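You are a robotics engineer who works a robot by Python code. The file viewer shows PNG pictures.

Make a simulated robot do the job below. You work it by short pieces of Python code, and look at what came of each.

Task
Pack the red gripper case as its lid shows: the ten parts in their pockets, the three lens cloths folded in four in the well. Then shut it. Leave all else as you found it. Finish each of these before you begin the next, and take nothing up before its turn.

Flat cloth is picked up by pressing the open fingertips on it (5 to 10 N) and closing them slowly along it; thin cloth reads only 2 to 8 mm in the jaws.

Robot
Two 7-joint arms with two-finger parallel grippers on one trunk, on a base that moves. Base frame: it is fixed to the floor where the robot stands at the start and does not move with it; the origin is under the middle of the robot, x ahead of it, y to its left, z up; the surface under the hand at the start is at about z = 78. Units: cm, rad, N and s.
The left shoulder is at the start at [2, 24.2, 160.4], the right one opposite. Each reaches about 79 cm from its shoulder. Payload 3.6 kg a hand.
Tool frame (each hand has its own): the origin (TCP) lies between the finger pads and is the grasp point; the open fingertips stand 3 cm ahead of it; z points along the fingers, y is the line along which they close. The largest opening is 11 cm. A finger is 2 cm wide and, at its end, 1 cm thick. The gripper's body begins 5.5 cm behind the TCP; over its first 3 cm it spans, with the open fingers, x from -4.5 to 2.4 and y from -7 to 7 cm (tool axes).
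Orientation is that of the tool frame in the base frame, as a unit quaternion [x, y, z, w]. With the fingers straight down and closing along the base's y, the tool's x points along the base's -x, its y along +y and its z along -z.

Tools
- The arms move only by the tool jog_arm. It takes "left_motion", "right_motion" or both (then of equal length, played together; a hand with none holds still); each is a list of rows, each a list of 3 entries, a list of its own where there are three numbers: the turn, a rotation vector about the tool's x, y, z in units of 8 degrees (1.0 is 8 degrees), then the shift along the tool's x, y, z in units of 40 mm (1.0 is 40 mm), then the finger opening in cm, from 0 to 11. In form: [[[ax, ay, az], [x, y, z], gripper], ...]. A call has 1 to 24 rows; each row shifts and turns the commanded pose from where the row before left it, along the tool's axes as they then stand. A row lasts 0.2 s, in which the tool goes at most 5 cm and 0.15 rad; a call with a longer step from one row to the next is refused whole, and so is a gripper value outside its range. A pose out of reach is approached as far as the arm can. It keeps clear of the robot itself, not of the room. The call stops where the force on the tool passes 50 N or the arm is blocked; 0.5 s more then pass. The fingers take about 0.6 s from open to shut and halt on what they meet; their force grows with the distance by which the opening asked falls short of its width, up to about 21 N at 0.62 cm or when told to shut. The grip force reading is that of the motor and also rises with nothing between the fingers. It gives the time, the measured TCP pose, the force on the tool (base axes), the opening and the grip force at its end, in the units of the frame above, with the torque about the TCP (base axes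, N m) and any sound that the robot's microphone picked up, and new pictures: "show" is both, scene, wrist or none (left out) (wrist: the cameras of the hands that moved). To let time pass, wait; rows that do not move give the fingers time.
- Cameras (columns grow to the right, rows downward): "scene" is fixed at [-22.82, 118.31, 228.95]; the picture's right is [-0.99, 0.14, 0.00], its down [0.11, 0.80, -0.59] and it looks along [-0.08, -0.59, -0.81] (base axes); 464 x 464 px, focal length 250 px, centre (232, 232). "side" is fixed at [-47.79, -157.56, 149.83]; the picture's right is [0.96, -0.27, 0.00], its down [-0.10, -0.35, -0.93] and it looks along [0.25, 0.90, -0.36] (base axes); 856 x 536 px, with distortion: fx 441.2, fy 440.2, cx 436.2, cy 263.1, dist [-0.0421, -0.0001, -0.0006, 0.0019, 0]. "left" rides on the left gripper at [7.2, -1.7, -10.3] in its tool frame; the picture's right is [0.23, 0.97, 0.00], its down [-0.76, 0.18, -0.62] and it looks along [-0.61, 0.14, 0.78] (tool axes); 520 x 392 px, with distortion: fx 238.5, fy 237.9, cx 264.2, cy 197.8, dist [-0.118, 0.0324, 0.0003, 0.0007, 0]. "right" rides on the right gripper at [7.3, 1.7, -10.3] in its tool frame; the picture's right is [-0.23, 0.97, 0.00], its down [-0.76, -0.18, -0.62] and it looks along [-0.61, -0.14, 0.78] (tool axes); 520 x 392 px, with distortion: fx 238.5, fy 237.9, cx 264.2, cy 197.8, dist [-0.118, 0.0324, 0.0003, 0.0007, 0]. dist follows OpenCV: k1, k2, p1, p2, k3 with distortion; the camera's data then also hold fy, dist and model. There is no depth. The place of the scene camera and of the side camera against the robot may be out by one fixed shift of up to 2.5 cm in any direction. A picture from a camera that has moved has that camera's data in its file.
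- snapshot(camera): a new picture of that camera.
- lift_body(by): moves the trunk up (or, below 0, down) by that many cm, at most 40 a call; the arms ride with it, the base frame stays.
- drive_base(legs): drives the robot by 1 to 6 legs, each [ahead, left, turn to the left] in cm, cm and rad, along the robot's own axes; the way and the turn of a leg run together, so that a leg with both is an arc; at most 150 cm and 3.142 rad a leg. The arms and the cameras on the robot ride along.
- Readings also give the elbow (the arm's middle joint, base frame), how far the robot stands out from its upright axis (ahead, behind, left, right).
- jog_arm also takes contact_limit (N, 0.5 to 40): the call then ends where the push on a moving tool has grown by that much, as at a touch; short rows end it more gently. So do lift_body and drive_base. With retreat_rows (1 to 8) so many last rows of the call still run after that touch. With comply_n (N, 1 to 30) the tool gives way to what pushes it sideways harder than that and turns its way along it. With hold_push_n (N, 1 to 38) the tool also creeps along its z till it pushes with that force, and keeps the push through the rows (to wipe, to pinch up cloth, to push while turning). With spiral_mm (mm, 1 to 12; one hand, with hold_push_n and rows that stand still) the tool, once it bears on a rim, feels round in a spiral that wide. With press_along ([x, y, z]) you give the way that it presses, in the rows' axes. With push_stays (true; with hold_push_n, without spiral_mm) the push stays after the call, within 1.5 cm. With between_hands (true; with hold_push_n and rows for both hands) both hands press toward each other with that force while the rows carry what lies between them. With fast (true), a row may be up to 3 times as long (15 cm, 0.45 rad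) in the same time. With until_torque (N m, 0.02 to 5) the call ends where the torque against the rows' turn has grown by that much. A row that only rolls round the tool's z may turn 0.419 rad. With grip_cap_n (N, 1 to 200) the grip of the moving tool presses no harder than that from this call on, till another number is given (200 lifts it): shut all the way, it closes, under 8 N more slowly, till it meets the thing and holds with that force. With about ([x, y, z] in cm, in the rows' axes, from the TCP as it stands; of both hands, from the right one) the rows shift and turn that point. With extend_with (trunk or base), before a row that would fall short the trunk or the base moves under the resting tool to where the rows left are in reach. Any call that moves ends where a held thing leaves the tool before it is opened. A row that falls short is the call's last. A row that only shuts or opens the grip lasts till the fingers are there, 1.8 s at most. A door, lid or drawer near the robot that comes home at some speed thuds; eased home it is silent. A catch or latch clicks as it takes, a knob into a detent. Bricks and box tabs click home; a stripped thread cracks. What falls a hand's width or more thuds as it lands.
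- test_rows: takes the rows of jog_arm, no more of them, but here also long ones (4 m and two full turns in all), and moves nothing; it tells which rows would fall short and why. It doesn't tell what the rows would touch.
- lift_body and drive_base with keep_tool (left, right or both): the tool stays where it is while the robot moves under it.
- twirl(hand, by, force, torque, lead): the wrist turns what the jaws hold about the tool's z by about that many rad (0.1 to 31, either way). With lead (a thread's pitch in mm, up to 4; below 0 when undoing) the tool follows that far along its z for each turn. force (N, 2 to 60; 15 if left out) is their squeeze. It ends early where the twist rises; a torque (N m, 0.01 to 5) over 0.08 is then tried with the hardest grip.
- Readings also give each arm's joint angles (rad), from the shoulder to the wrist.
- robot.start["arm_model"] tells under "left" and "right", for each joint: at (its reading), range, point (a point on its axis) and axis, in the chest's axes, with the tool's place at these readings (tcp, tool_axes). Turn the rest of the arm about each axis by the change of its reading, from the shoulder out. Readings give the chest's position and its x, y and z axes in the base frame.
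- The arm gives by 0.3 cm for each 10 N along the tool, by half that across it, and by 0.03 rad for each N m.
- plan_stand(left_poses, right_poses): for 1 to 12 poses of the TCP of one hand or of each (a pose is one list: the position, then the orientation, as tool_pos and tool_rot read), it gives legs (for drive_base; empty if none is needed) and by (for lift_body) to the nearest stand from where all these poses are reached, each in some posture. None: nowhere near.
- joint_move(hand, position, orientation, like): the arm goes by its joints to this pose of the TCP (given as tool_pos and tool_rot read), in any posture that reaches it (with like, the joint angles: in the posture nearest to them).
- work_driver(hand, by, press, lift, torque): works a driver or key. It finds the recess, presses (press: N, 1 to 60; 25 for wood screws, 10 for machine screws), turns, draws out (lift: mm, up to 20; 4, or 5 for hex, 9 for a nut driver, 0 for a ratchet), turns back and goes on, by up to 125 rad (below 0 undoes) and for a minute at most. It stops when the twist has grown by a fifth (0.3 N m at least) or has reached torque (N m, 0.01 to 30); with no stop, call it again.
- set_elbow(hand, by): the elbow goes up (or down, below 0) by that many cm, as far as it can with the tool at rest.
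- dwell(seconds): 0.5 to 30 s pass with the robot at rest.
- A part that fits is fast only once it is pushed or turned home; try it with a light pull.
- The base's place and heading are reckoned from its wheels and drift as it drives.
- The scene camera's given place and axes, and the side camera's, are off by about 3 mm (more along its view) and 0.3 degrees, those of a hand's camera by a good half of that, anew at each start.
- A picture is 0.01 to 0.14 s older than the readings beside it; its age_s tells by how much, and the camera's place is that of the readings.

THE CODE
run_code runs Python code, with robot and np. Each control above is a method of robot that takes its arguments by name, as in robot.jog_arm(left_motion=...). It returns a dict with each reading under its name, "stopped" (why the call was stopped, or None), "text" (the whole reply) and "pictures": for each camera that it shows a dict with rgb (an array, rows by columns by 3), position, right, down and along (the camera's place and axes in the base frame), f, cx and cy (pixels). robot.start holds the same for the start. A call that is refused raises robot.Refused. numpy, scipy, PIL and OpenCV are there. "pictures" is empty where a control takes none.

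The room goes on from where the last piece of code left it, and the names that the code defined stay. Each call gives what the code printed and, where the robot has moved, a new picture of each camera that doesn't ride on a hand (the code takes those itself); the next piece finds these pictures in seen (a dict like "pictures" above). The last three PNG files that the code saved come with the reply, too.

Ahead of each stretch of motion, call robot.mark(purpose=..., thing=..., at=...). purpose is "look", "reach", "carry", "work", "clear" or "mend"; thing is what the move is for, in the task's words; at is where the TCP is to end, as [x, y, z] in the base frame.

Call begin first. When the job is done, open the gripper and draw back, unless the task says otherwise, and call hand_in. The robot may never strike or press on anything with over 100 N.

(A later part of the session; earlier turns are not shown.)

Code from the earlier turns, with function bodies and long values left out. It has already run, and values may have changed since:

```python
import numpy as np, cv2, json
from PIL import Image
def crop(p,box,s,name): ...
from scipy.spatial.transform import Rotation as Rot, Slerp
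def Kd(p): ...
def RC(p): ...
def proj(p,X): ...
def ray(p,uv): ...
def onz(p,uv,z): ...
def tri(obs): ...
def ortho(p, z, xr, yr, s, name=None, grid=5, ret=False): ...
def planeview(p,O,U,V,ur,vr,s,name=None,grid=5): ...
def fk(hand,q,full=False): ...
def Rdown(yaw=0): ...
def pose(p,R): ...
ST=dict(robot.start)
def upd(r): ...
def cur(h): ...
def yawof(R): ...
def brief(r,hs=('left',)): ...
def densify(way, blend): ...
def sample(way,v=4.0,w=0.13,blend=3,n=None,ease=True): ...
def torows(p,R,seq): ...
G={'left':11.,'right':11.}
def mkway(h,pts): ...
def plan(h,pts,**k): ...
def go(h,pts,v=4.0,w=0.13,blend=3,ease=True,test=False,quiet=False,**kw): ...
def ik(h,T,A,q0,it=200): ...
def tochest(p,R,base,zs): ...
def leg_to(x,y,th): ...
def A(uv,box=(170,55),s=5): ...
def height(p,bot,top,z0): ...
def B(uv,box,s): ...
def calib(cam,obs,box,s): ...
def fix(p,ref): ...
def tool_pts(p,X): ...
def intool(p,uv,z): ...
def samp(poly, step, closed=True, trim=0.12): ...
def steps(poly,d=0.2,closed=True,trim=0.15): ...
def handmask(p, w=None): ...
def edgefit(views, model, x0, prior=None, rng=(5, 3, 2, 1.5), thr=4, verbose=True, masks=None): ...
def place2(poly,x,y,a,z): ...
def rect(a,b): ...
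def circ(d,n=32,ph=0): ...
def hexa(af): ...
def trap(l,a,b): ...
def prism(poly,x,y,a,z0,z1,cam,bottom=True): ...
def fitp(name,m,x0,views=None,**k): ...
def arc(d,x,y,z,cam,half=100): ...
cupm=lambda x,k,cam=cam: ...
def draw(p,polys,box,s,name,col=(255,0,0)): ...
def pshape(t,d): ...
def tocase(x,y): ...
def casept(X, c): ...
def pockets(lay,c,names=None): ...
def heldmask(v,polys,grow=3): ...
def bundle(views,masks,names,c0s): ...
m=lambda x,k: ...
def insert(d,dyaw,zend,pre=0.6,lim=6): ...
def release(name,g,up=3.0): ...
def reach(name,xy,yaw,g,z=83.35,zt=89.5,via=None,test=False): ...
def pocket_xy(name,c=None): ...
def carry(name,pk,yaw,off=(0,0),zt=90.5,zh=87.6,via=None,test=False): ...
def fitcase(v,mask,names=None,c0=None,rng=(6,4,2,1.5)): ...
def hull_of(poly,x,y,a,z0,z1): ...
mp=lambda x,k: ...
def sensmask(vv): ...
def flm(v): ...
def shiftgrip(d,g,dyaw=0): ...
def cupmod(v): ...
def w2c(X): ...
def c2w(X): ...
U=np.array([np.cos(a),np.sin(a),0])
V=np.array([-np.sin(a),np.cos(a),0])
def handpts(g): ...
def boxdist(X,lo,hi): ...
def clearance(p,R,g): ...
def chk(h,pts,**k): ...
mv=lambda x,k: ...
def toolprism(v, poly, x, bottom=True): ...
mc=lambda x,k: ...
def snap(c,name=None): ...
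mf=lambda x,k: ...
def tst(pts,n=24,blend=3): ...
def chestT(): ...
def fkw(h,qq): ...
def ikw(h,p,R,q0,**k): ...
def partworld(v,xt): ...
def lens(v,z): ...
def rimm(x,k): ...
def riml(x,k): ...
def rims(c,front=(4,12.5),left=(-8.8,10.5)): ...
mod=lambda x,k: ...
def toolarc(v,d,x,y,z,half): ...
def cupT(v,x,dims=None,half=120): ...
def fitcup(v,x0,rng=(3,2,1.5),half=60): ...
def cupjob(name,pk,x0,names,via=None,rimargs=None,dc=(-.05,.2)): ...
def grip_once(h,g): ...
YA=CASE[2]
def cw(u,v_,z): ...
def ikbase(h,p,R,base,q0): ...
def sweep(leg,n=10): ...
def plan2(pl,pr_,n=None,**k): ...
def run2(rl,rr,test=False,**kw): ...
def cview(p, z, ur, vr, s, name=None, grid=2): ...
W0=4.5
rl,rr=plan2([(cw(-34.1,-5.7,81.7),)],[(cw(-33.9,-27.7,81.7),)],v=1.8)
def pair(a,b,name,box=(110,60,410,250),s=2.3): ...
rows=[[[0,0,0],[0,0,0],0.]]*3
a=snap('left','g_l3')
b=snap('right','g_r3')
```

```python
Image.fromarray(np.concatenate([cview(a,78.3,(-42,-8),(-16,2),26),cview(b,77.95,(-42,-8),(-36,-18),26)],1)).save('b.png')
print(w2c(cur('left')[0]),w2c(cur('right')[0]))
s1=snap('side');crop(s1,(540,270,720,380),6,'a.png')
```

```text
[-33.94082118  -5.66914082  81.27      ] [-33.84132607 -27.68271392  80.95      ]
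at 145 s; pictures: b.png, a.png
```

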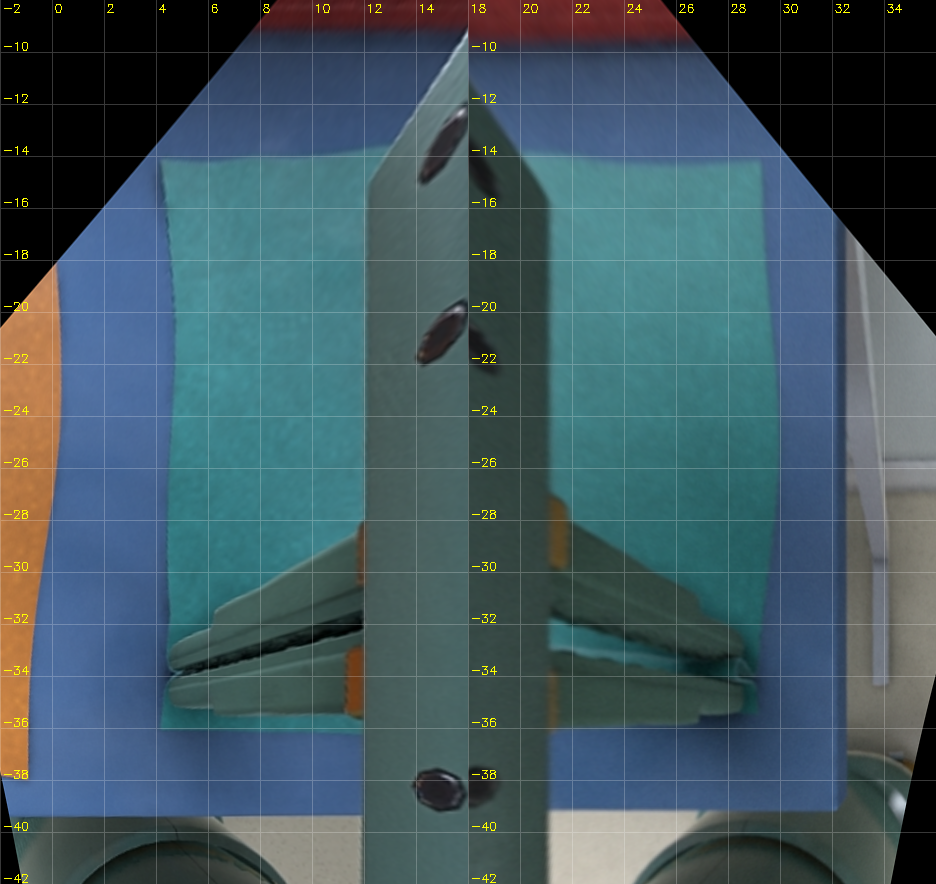

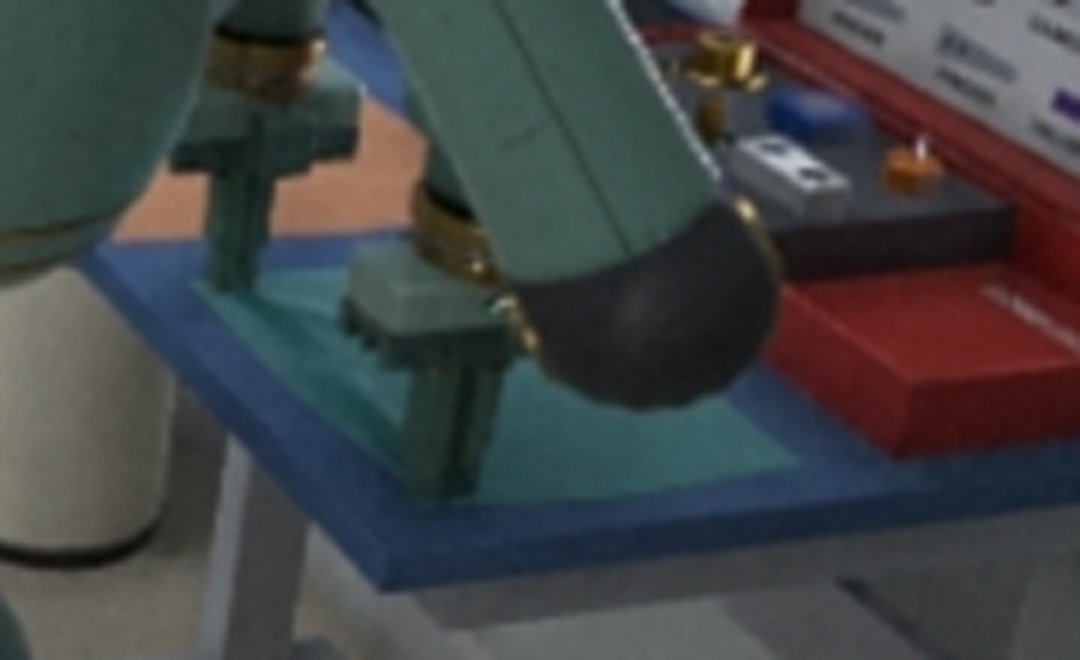

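```python
def arcseq(h,d,peak,zend,n=14,g=0.):
    # d: horizontal shift (world), ellipse arc from the present pose
    p,R=cur(h);out=[]
    w=np.ones(n);w[0]=.5;w[1]=.85;w[-2]=.8;w[-1]=.45;s=np.cumsum(w)/w.sum()
    aend=np.pi-np.arcsin(min(1,zend/peak))
    for x in s:
        a_=x*aend;f=(1-np.cos(a_))/(1-np.cos(aend))
        out.append((p+np.array(d)*f+[0,0,peak*np.sin(a_)],R,g))
    return torows(p,R,out)
rl=arcseq('left',U*14.2,6.0,1.5);rr=arcseq('right',U*14.1,6.0,1.5)
if run2(rl,rr,test=True):
    robot.mark(purpose='work',thing='green lens cloth',at=list(cur('left')[0]+U*14.2+[0,0,1.5]))
    r=run2(rl,rr)
    a=snap('left','g_l4');b=snap('right','g_r4');pair(a,b,'a.png',(110,60,410,250),2.3);pair(a,b,'c.png',(200,100,340,220),4.9)
    s1=snap('side');crop(s1,(560,280,700,380),7,'b.png')
```

```text
14 every row is in reach
t=148.3 stop=None | left p=[ 51.83 -41.48  82.8 ] yaw=-95.6 z=[ 0.007 -0.005 -1.   ] F=[-0.1, 0.0, -0.3] w=0.23 g=20.9 el=[41.7, -18.9, 117.09] q=[ 1.21  0.36 -1.9   1.38  1.56 -1.23 -0.06]| right p=[ 49.77 -63.38  82.41] yaw=84.4 z=[ 0.001 -0.004 -1.   ] F=[0.0, 0.1, 0.1] w=0.91 g=21.5 el=[28.8, -82.59, 107.0] q=[ 0.71  0.34 -1.12  1.38  1.26 -1.75 -0.12] ["left joints allow a turn about the tool's z of: [2.793, -2.967]", "right joints allow a turn about the tool's z of: [3.491, -2.967]", 'stops so far: 1']
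at 148 s; pictures: scene, side, a.png, c.png, b.png
```

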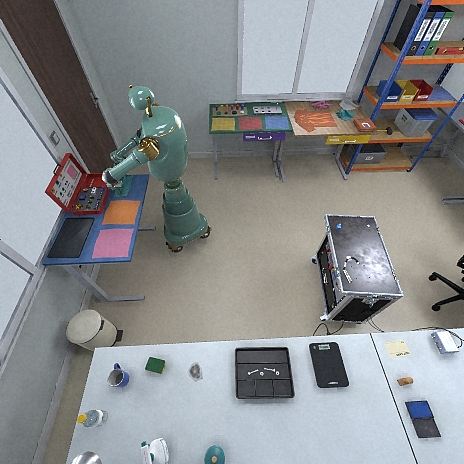

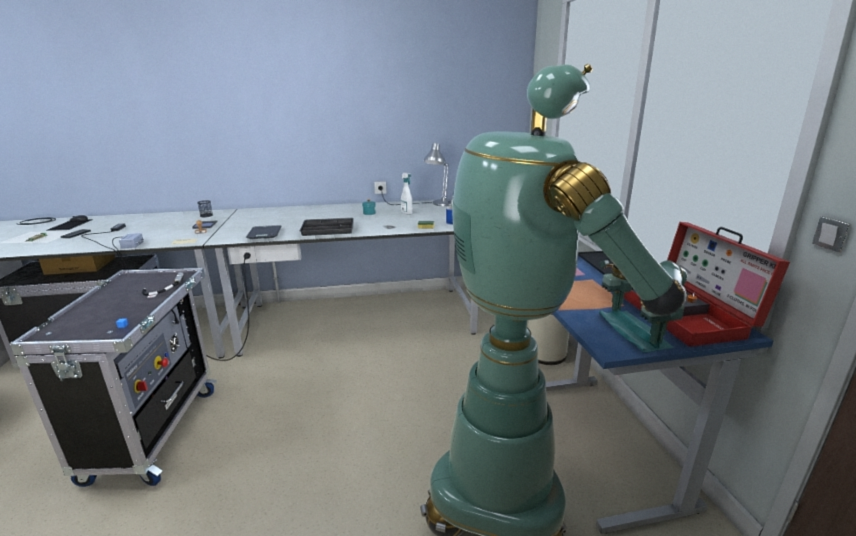

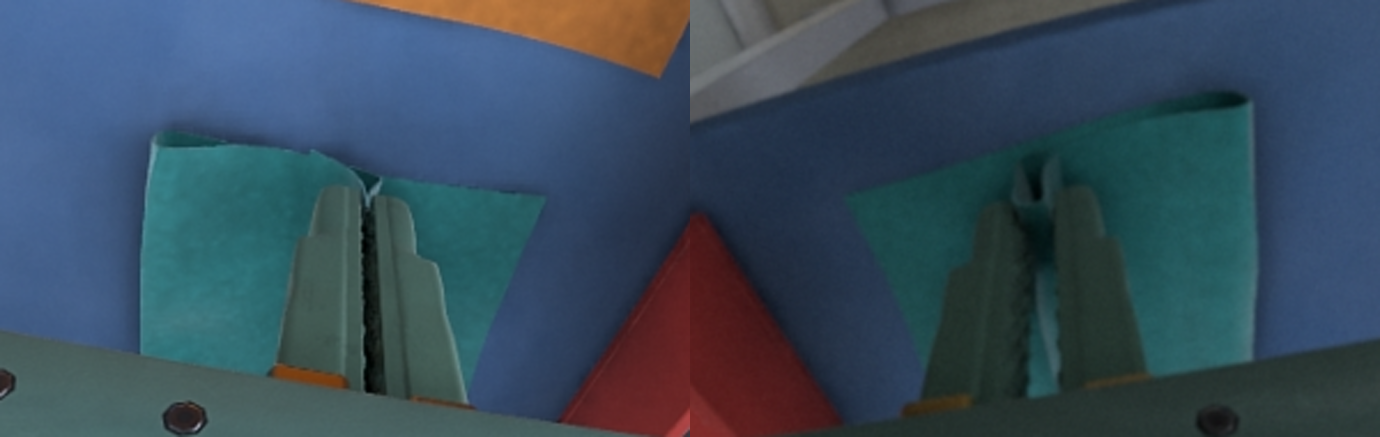

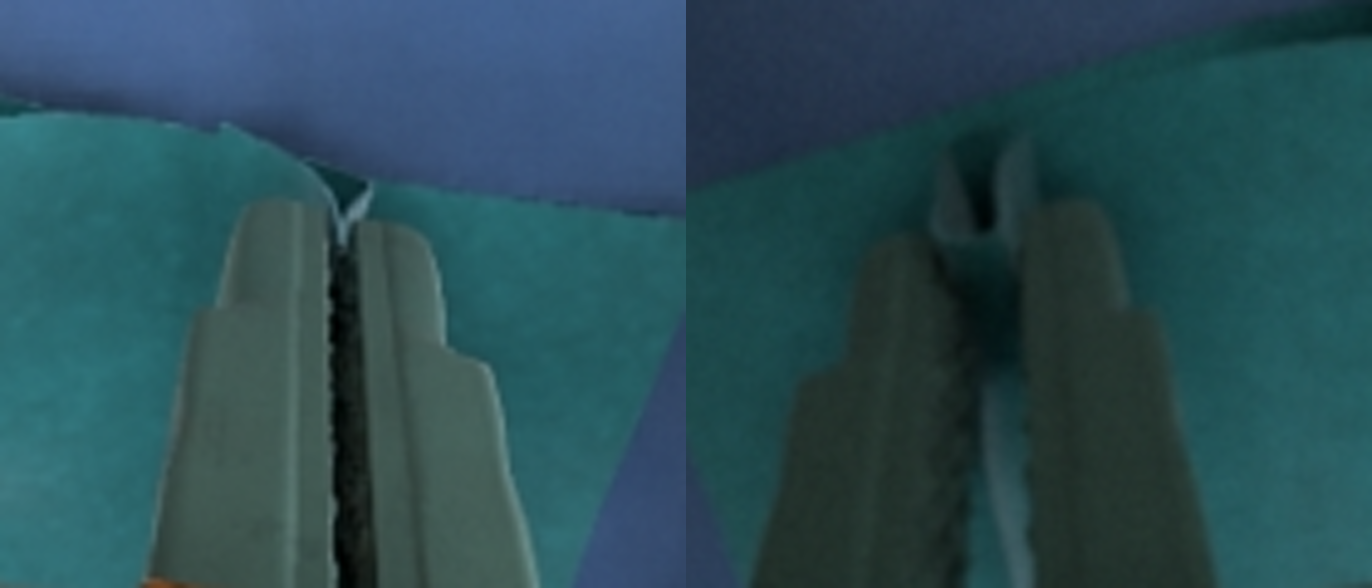

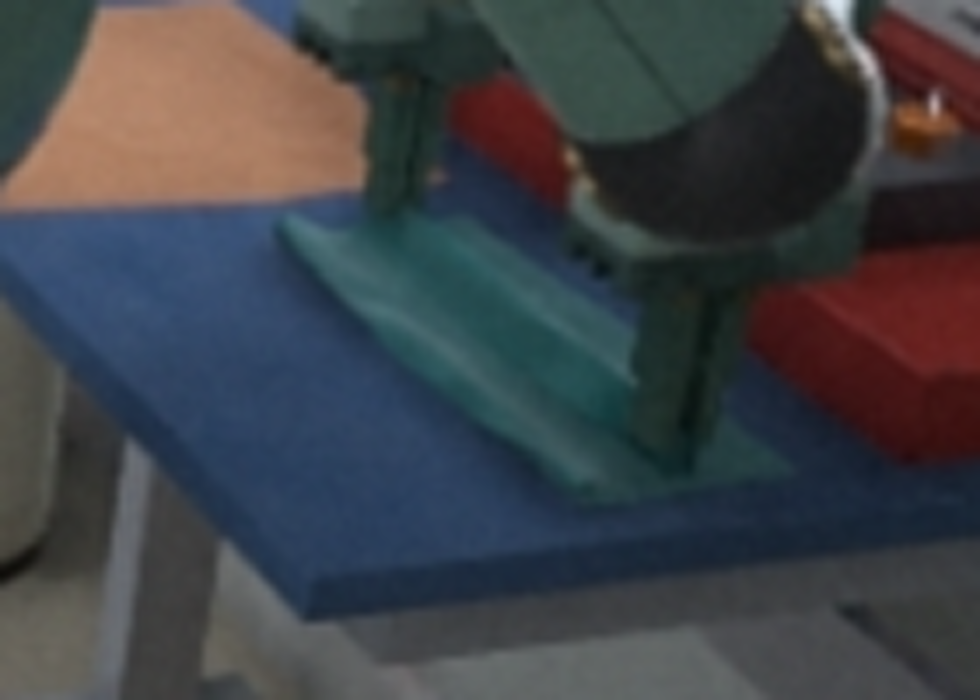

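```python
Image.fromarray(np.concatenate([cview(a,78.4,(-32,-8),(-16,0),36),cview(b,78.05,(-32,-8),(-34,-18),36)],1)).save('b.png')
robot.mark(purpose='clear',thing='green lens cloth',at=list(cur('left')[0]+U*1.5))
rl,rr=plan2([(cur('left')[0]+U*1.5,None,7.0)],[(cur('right')[0]+U*1.5,None,7.0)],n=3,ease=False)
r=run2(rl,rr)
a=snap('left','g_l5');b=snap('right','g_r5');pair(a,b,'a.png',(110,60,410,250),2.3)
s1=snap('side');crop(s1,(560,280,700,380),7,'c.png')
```

```text
t=149.3 stop=None | left p=[ 53.34 -41.67  82.81] yaw=-95.6 z=[ 0.006 -0.003 -1.   ] F=[-0.2, 0.0, -0.2] w=6.99 g=0.0 el=[41.81, -19.69, 117.01] q=[ 1.21  0.33 -1.88  1.31  1.59 -1.23 -0.12]| right p=[ 51.24 -63.55  82.42] yaw=84.5 z=[-0.    -0.003 -1.   ] F=[0.2, -0.2, 0.0] w=7.03 g=0.0 el=[29.59, -81.82, 107.39] q=[ 0.74  0.31 -1.11  1.31  1.27 -1.73 -0.17] ["left joints allow a turn about the tool's z of: [2.793, -3.142]", "right joints allow a turn about the tool's z of: [3.491, -2.793]", 'stops so far: 1']
at 149 s; pictures: scene, side, b.png, a.png, c.png
```

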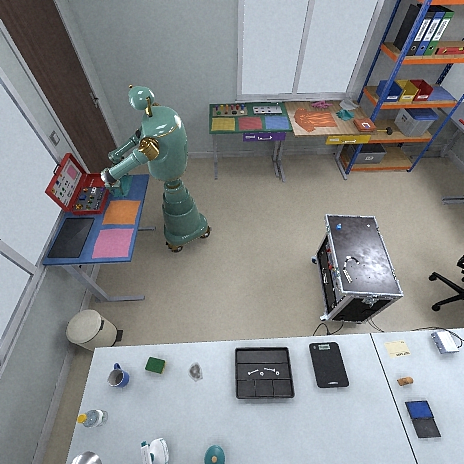

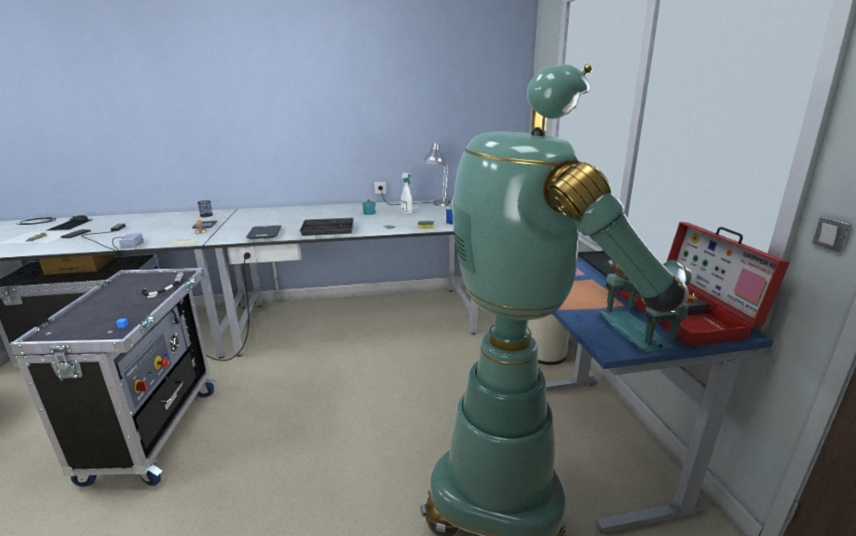

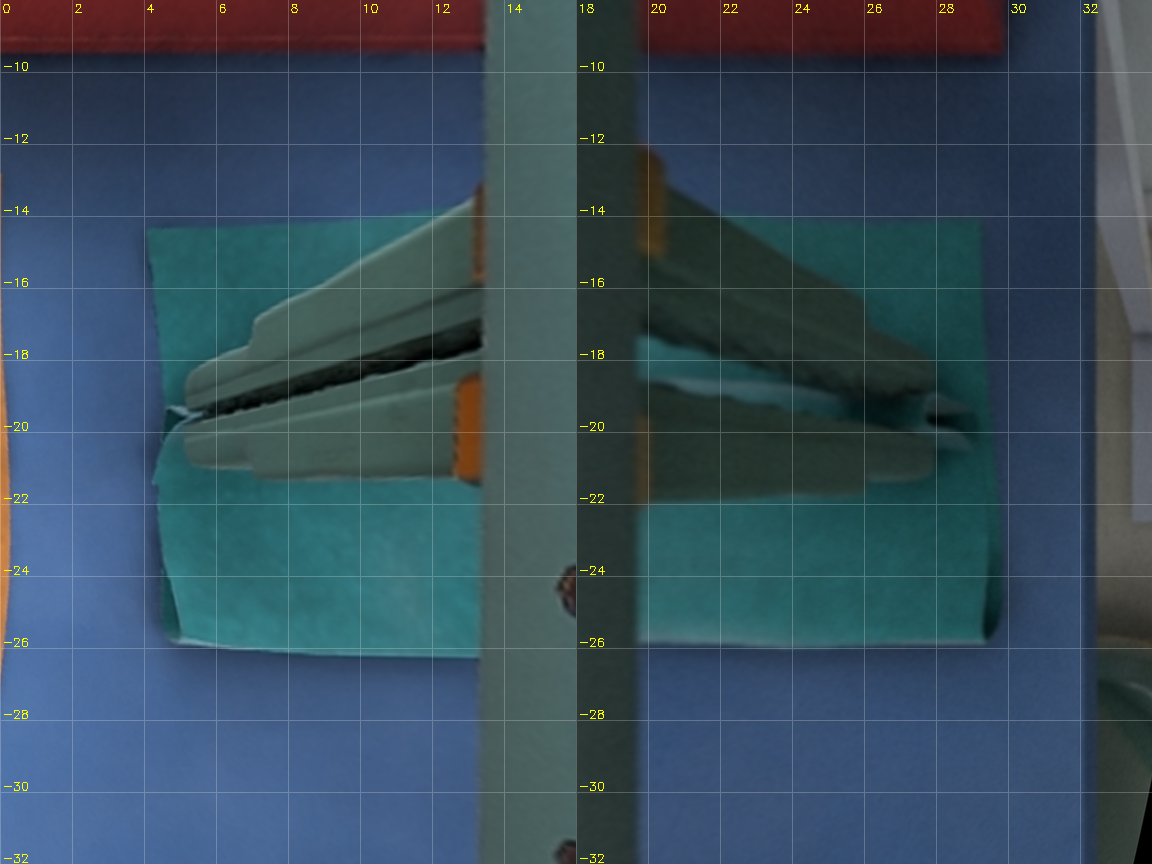

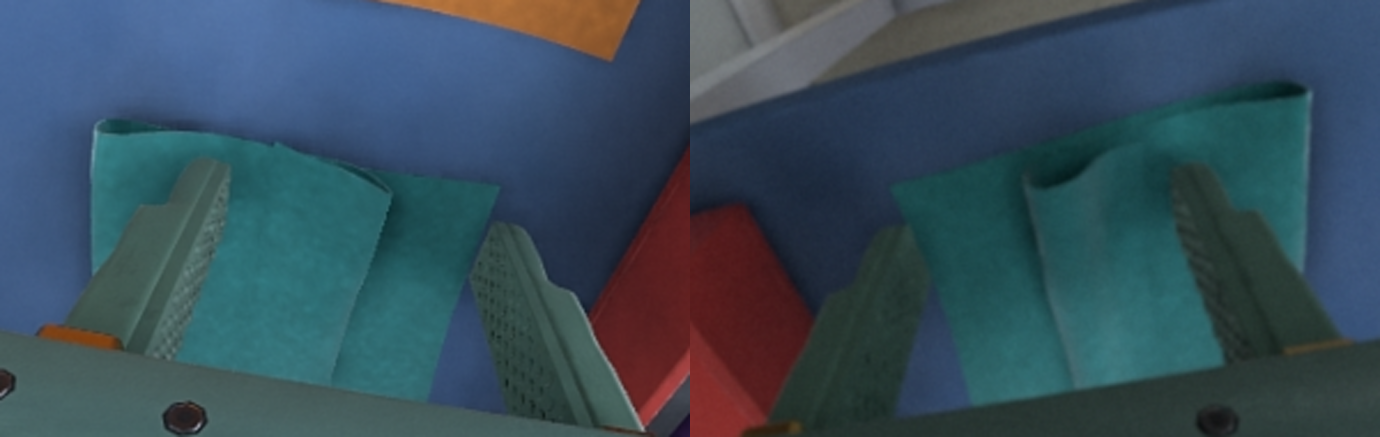

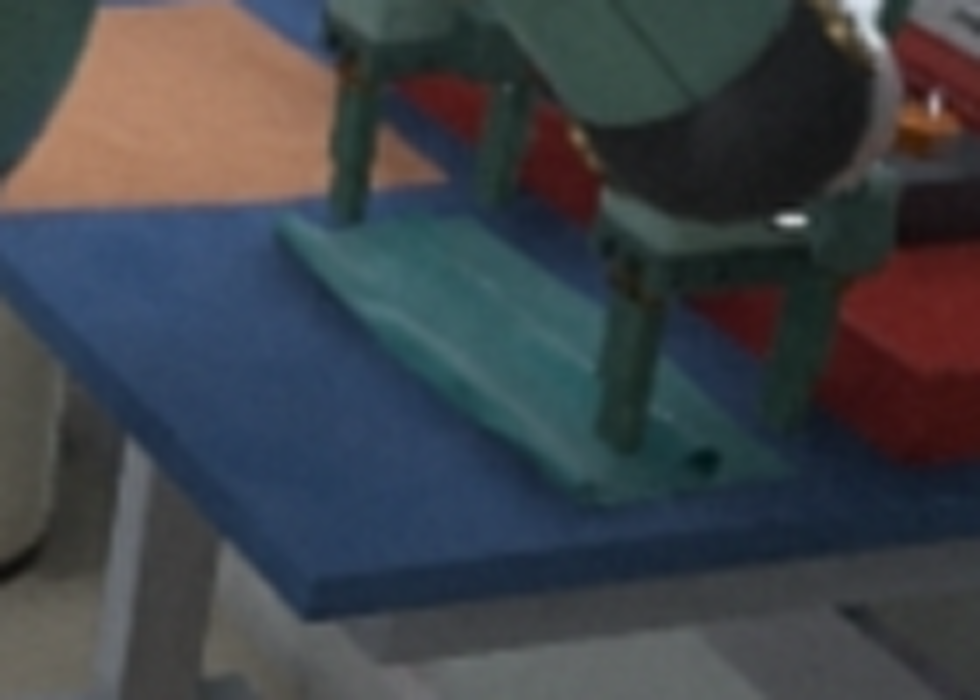

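```python
Image.fromarray(np.concatenate([cview(a,78.6,(-30,-10),(-14,0),46),cview(b,78.25,(-30,-10),(-34,-20),46)],1)).save('b.png')
pair(a,b,'a.png',(200,100,340,200),4.9)
print(w2c(cur('left')[0]),w2c(cur('right')[0]),w2c(a['position']),w2c(b['position']))
```

```text
[-18.26404394  -5.70313063  82.81      ] [-18.23808925 -27.68366126  82.42      ] [-20.0958137    1.63701177  93.14969467] [-20.00876292 -34.74679393  92.67956802]
at 149 s; pictures: b.png, a.png
```

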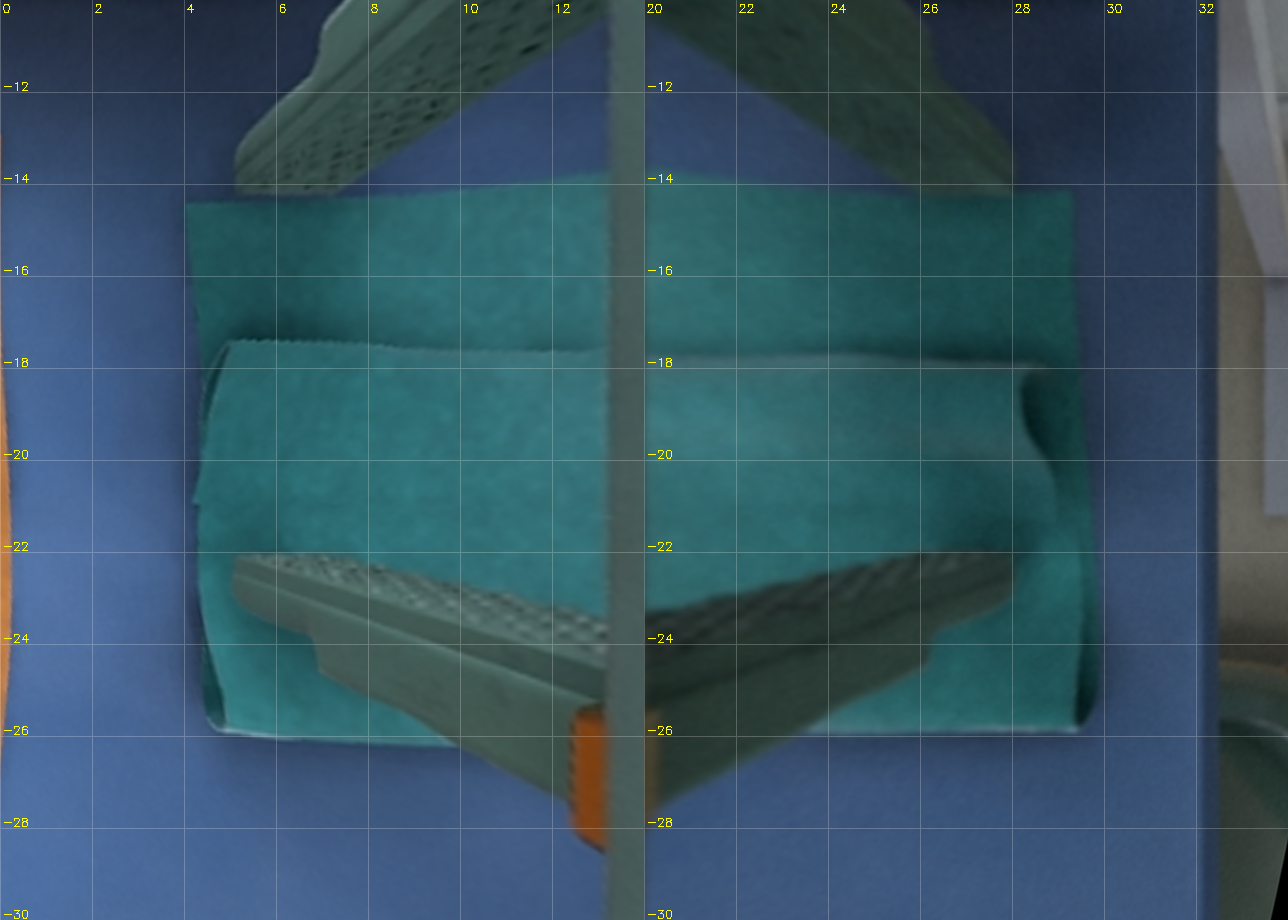

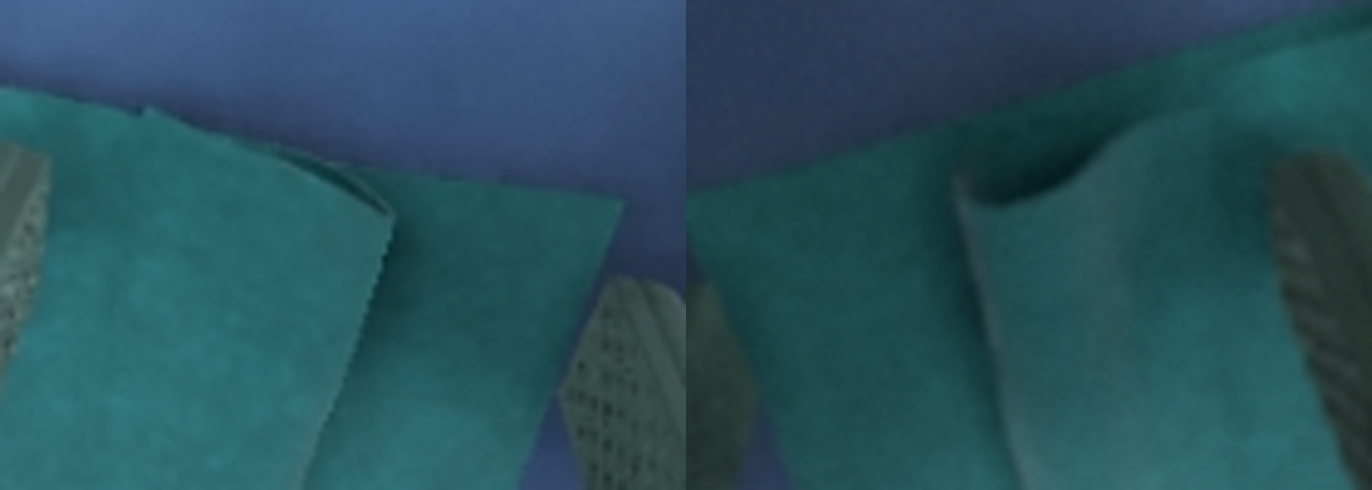

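```python
def Rt(yaw,tilt):
    # yaw relative to the case; tilt>0 leans the hand's body toward its camera side
    return Rdown(np.radians(YA+yaw))@Rot.from_euler('y',-tilt,degrees=True).as_matrix()
def tip2tcp(tip,R): return np.array(tip)-3*R[:,2]
Rx=Rt(0,10);print('tool z',np.round(Rx[:,2],2))
for uc in(-20,-24,-27):
  for tl in(10,15):
    for mode in('Lfar','Lnear'):
        if mode=='Lfar': Rl,Rr_=Rt(-179.9,tl),Rt(0,tl);pl,pr_=cw(uc+4.5,-16.7,78.3),cw(uc-4.5,-16.7,78.3)
        else: Rl,Rr_=Rt(0,tl),Rt(179.9,tl);pl,pr_=cw(uc-4.5,-16.7,78.3),cw(uc+4.5,-16.7,78.3)
        pl,pr_=tip2tcp(pl,Rl),tip2tcp(pr_,Rr_)
        rl,rr=plan2([(pl+V*5+[0,0,4],Rl,4.5),(pl,)],[(pr_-V*5+[0,0,4],Rr_,4.5),(pr_,)],w=.145)
        print(uc,tl,mode,robot.test_rows(left_motion=rl,right_motion=rr)['text'][:260])
```

```text
tool z [ 0.17 -0.02 -0.98]
-20 10 Lfar left hand would fall short: row 14 (row 14: the arm is stretched; short by 1.0 cm and 0.0 rad; the last pose is in reach with the trunk moved by -10.0 cm; with extend_with the robot looks for a place from which the rows are in reach)
-20 10 Lnear right hand would fall short: row 14 (row 14: the arm is stretched; short by 0.7 cm and 0.0 rad; the last pose is in reach with the trunk moved by -10.0 cm; with extend_with the robot looks for a place from which the rows are in reach)
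-20 15 Lfar left hand would fall short: row 13, 14 (row 13: the arm is stretched; short by 2.8 cm and 0.0 rad; the last pose is in reach with the trunk moved by -15.0 cm; with extend_with the robot looks for a place from which the rows are in reach)
-20 15 Lnear right hand would fall short: row 13, 14 (row 13: the arm is stretched; short by 2.3 cm and 0.0 rad; the last pose is in reach with the trunk moved by -10.0 cm; with extend_with the robot looks for a place from which the rows are in reach)
-24 10 Lfar every row is in reach
-24 10 Lnear every row is in reach
-24 15 Lfar every row is in reach
-24 15 Lnear every row is in reach
-27 10 Lfar every row is in reach
-27 10 Lnear every row is in reach
-27 15 Lfar every row is in reach
-27 15 Lnear every row is in reach
at 149 s; pictures: scene, side
```

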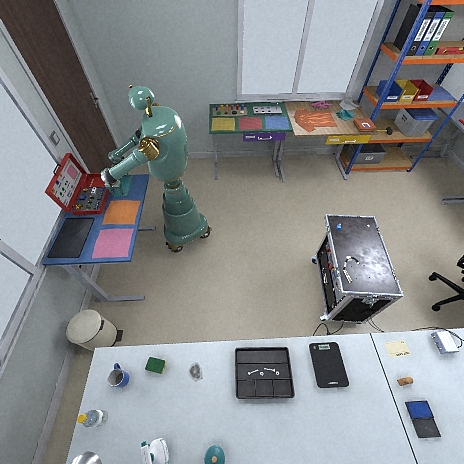

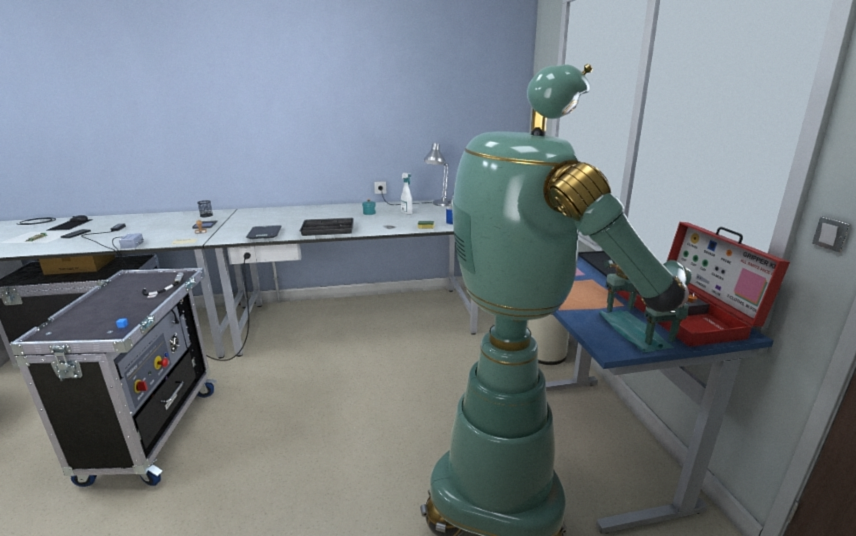

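```python
ZT={'left':81.28,'right':80.92}
W1=3.6
robot.mark(purpose='mend',thing='green lens cloth',at=list(cw(-23.2,-5.9,81.4)))
rl,rr=plan2([(cw(-23.2,-5.9,82.9),None,W1),(cw(-23.2,-5.9,81.6),)],[(cw(-23.2,-27.8,82.5),None,W1),(cw(-23.2,-27.8,81.25),)],v=2,blend=1)
run2(rl,rr)
def pinch2(w,push=6,pre=3):
    rows=[[[0,0,0],[0,0,0],float(w)]]*pre
    r=run2(rows,rows,hold_push_n=push)
    if min(ST['right_contact_force'][2],ST['left_contact_force'][2])<push*0.6: r=run2(rows,rows,hold_push_n=push)
    gs=[float(g) for g in np.arange(w-0.55,1.5,-0.55)]+[0.,0.,0.]
    rows=[[[0,0,0],[0,0,0],g] for g in gs]
    return run2(rows,rows,hold_push_n=push)
r=pinch2(W1)
a=snap('left','g_l6');b=snap('right','g_r6');pair(a,b,'a.png',(170,90,370,220),3.4)
```

```text
t=150.6 stop=None | left p=[ 48.42 -41.36  81.52] yaw=-95.6 z=[ 0.003 -0.003 -1.   ] F=[-0.1, -0.1, 0.1] w=3.61 g=0.1 el=[41.19, -18.2, 116.6] q=[ 1.19  0.38 -1.96  1.48  1.47 -1.2   0.05]| right p=[ 46.37 -63.19  81.24] yaw=84.5 z=[-0.    -0.003 -1.   ] F=[0.1, -0.1, 0.1] w=3.65 g=0.0 el=[26.82, -83.71, 106.1] q=[ 0.65  0.38 -1.15  1.49  1.22 -1.74 -0.06] ["left joints allow a turn about the tool's z of: [2.967, -2.967]", "right joints allow a turn about the tool's z of: [3.491, -2.967]", 'stops so far: 1']
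t=151.6 stop=None | left p=[ 48.41 -41.36  81.36] yaw=-95.5 z=[ 0.01  -0.005 -1.   ] F=[-0.6, 1.1, 6.7] w=3.61 g=0.0 el=[41.19, -18.28, 116.4] q=[ 1.18  0.37 -1.96  1.47  1.46 -1.19  0.05]| right p=[ 46.3  -63.16  81.01] yaw=84.5 z=[ 0.004 -0.004 -1.   ] F=[-1.4, -1.0, 8.9] w=3.65 g=0.1 el=[26.78, -83.6, 106.01] q=[ 0.64  0.38 -1.15  1.48  1.21 -1.73 -0.07] ["left joints allow a turn about the tool's z of: [2.967, -2.967]", "right joints allow a turn about the tool's z of: [3.491, -2.967]", 'stops so far: 1']
t=158.4 stop=None | left p=[ 48.46 -41.4   81.37] yaw=-95.6 z=[ 0.01  -0.005 -1.   ] F=[0.9, 0.4, 5.5] w=0.23 g=7.6 el=[41.19, -18.28, 116.4] q=[ 1.18  0.38 -1.95  1.47  1.46 -1.19  0.05]| right p=[ 46.44 -63.11  81.01] yaw=84.6 z=[ 0.004 -0.007 -1.   ] F=[1.3, -0.4, 5.9] w=0.00 g=5.3 el=[26.79, -83.5, 106.0] q=[ 0.65  0.38 -1.15  1.48  1.21 -1.74 -0.06] ["left joints allow a turn about the tool's z of: [2.967, -2.967]", "right joints allow a turn about the tool's z of: [3.491, -2.967]", 'stops so far: 1']
at 158 s; pictures: scene, side, a.png
```

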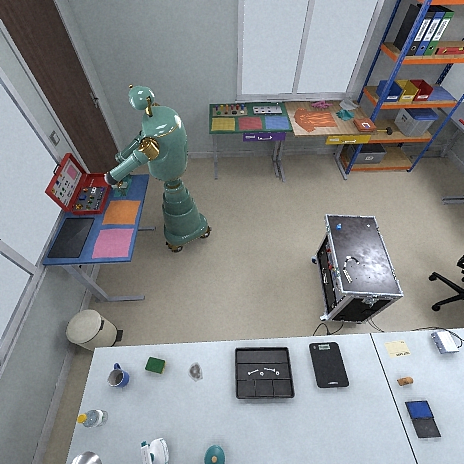

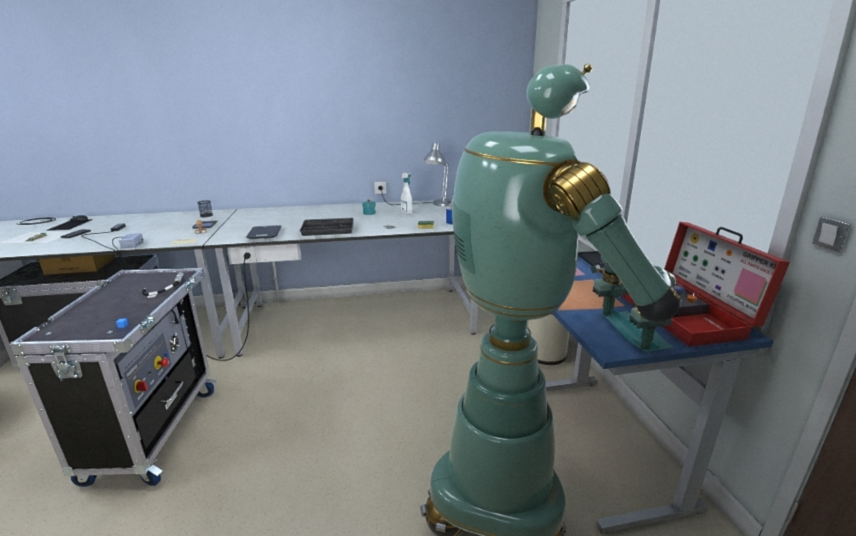

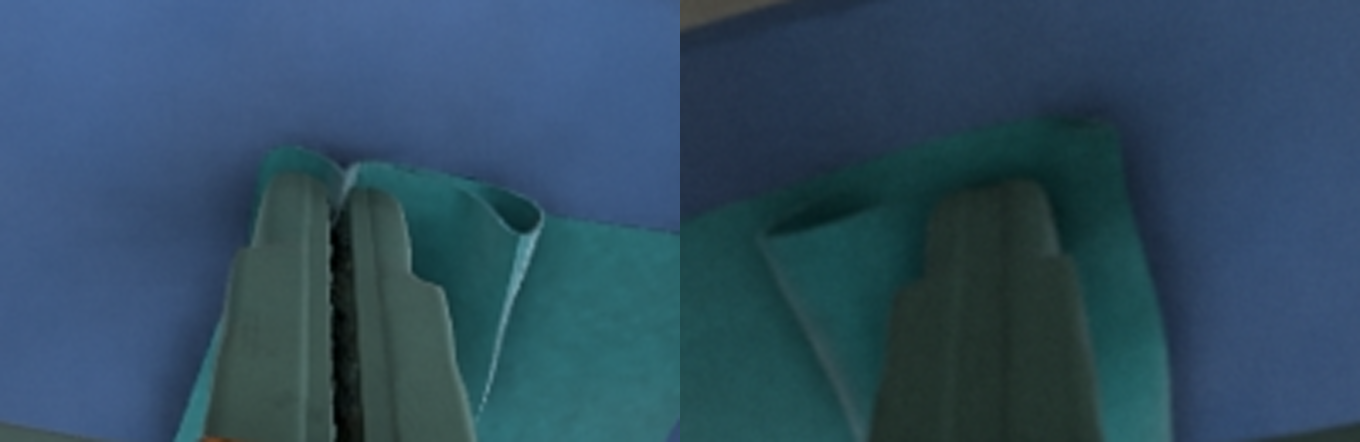

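```python
Image.fromarray(np.concatenate([cview(a,78.35,(-30,-10),(-14,0),46),cview(b,78.0,(-30,-10),(-34,-20),46)],1)).save('b.png')
pair(a,b,'a.png',(220,105,350,185),5.3)
s1=snap('side');crop(s1,(590,290,700,370),9,'c.png')
```

```text
at 158 s; pictures: b.png, a.png, c.png
```

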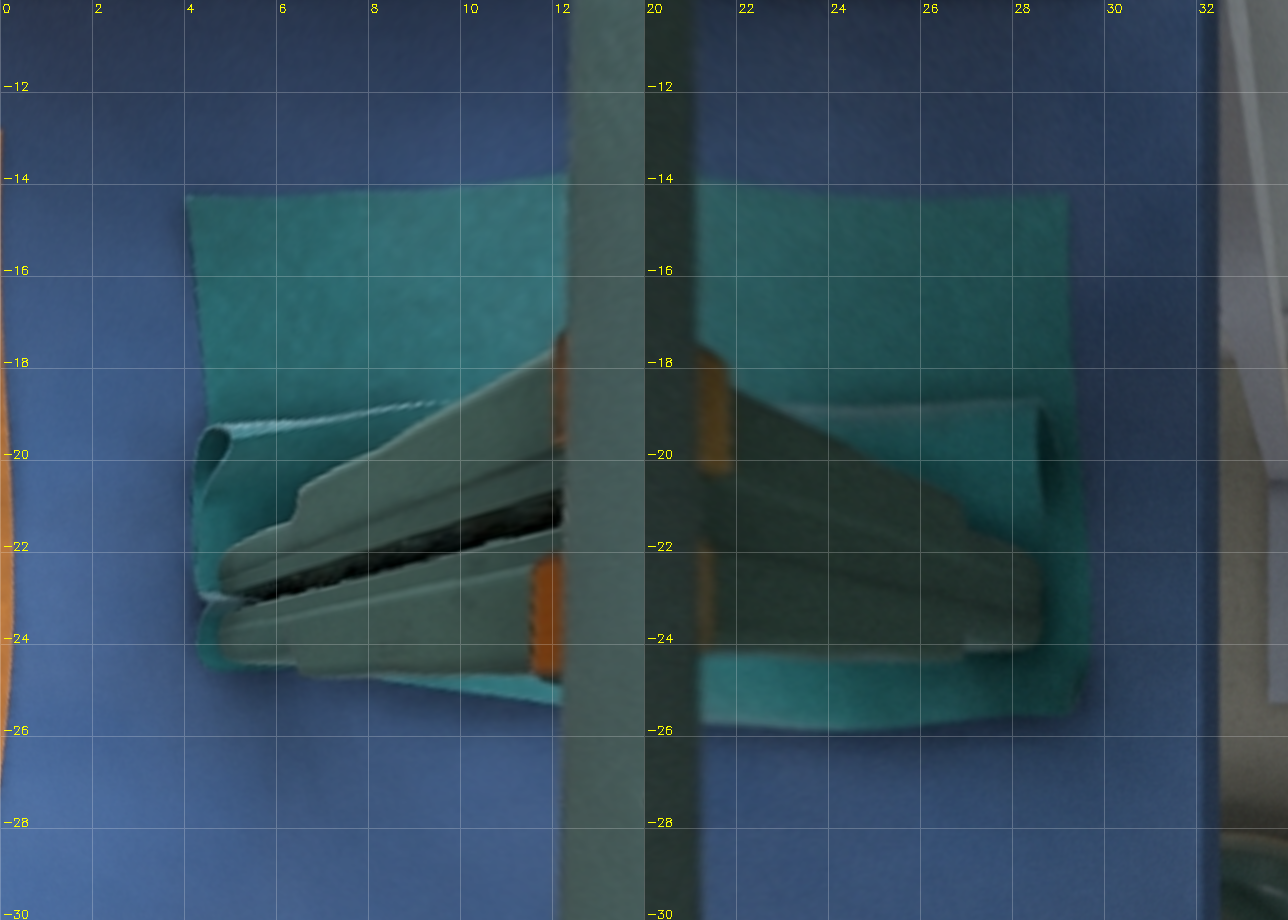

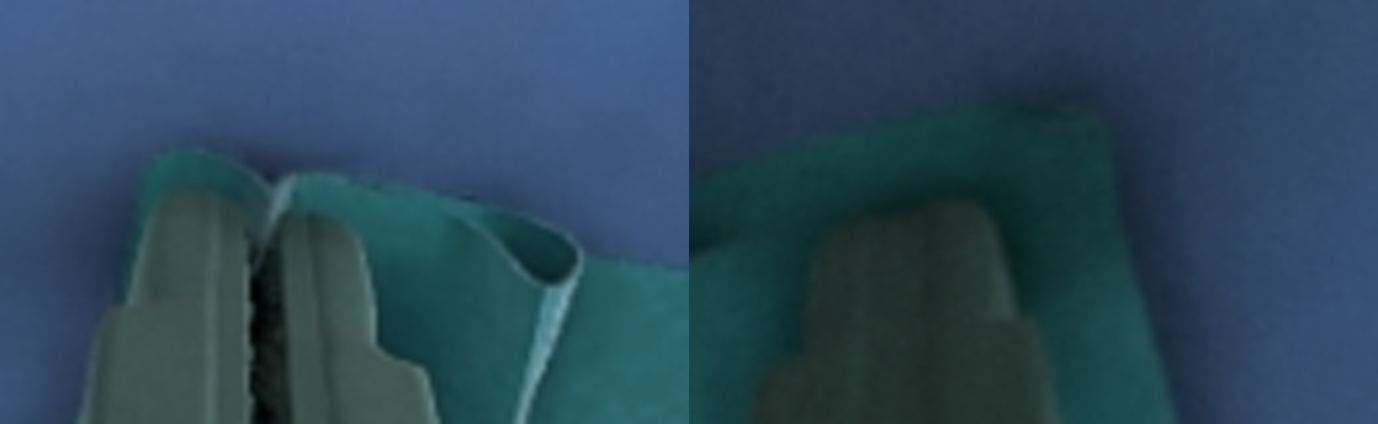

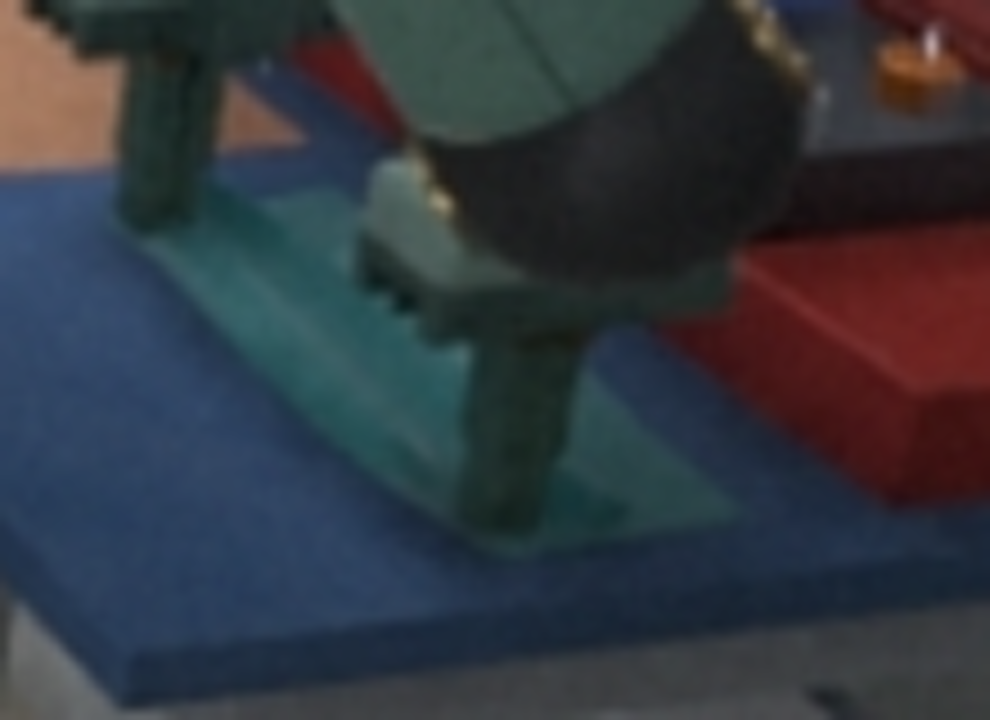

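```python
p,R=cur('right');R4=Rt(90,0)@Rot.from_euler('x',4,degrees=True).as_matrix()
tip=cw(-24.9,-27.9,78.2);q=tip2tcp(tip,R4)
robot.mark(purpose='mend',thing='green lens cloth',at=list(q))
seq=[(p+[0,0,1.0],R,0.),(p+[0,0,1.6]-U*.8,R4,2.),(q+[0,0,1.2],R4,3.8),(q+[0,0,.5],R4,3.8),(q+[0,0,.05],R4,3.8)]
r=upd(robot.jog_arm(right_motion=torows(p,R,seq)));G['right']=3.8;brief(r,('right',))
r=upd(robot.jog_arm(right_motion=[[[0,0,0],[0,0,0],3.8]]*3,hold_push_n=6));brief(r,('right',))
b=snap('right','g_r7');crop(b,(170,90,370,220),5,'a.png');cview(b,78.0,(-30,-14),(-34,-20),46,'b.png');
```

```text
t=159.9 stop=None | right p=[ 44.19 -63.17  81.01] yaw=84.1 z=[ 0.065 -0.003 -0.998] F=[-0.1, 0.1, 0.3] w=3.80 g=0.1 el=[25.0, -85.12, 105.5] q=[ 0.59  0.43 -1.17  1.61  1.12 -1.71  0.01] ["right joints allow a turn about the tool's z of: [3.491, -3.142]", 'stops so far: 1']
t=160.7 stop=None | right p=[ 44.28 -63.16  80.98] yaw=84.1 z=[ 0.059 -0.006 -0.998] F=[-1.3, -0.7, 6.3] w=3.80 g=0.0 el=[25.1, -84.99, 105.51] q=[ 0.59  0.43 -1.17  1.6   1.13 -1.71  0.  ] ["right joints allow a turn about the tool's z of: [3.491, -3.142]", 'stops so far: 1']
at 161 s; pictures: scene, side, a.png, b.png
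```

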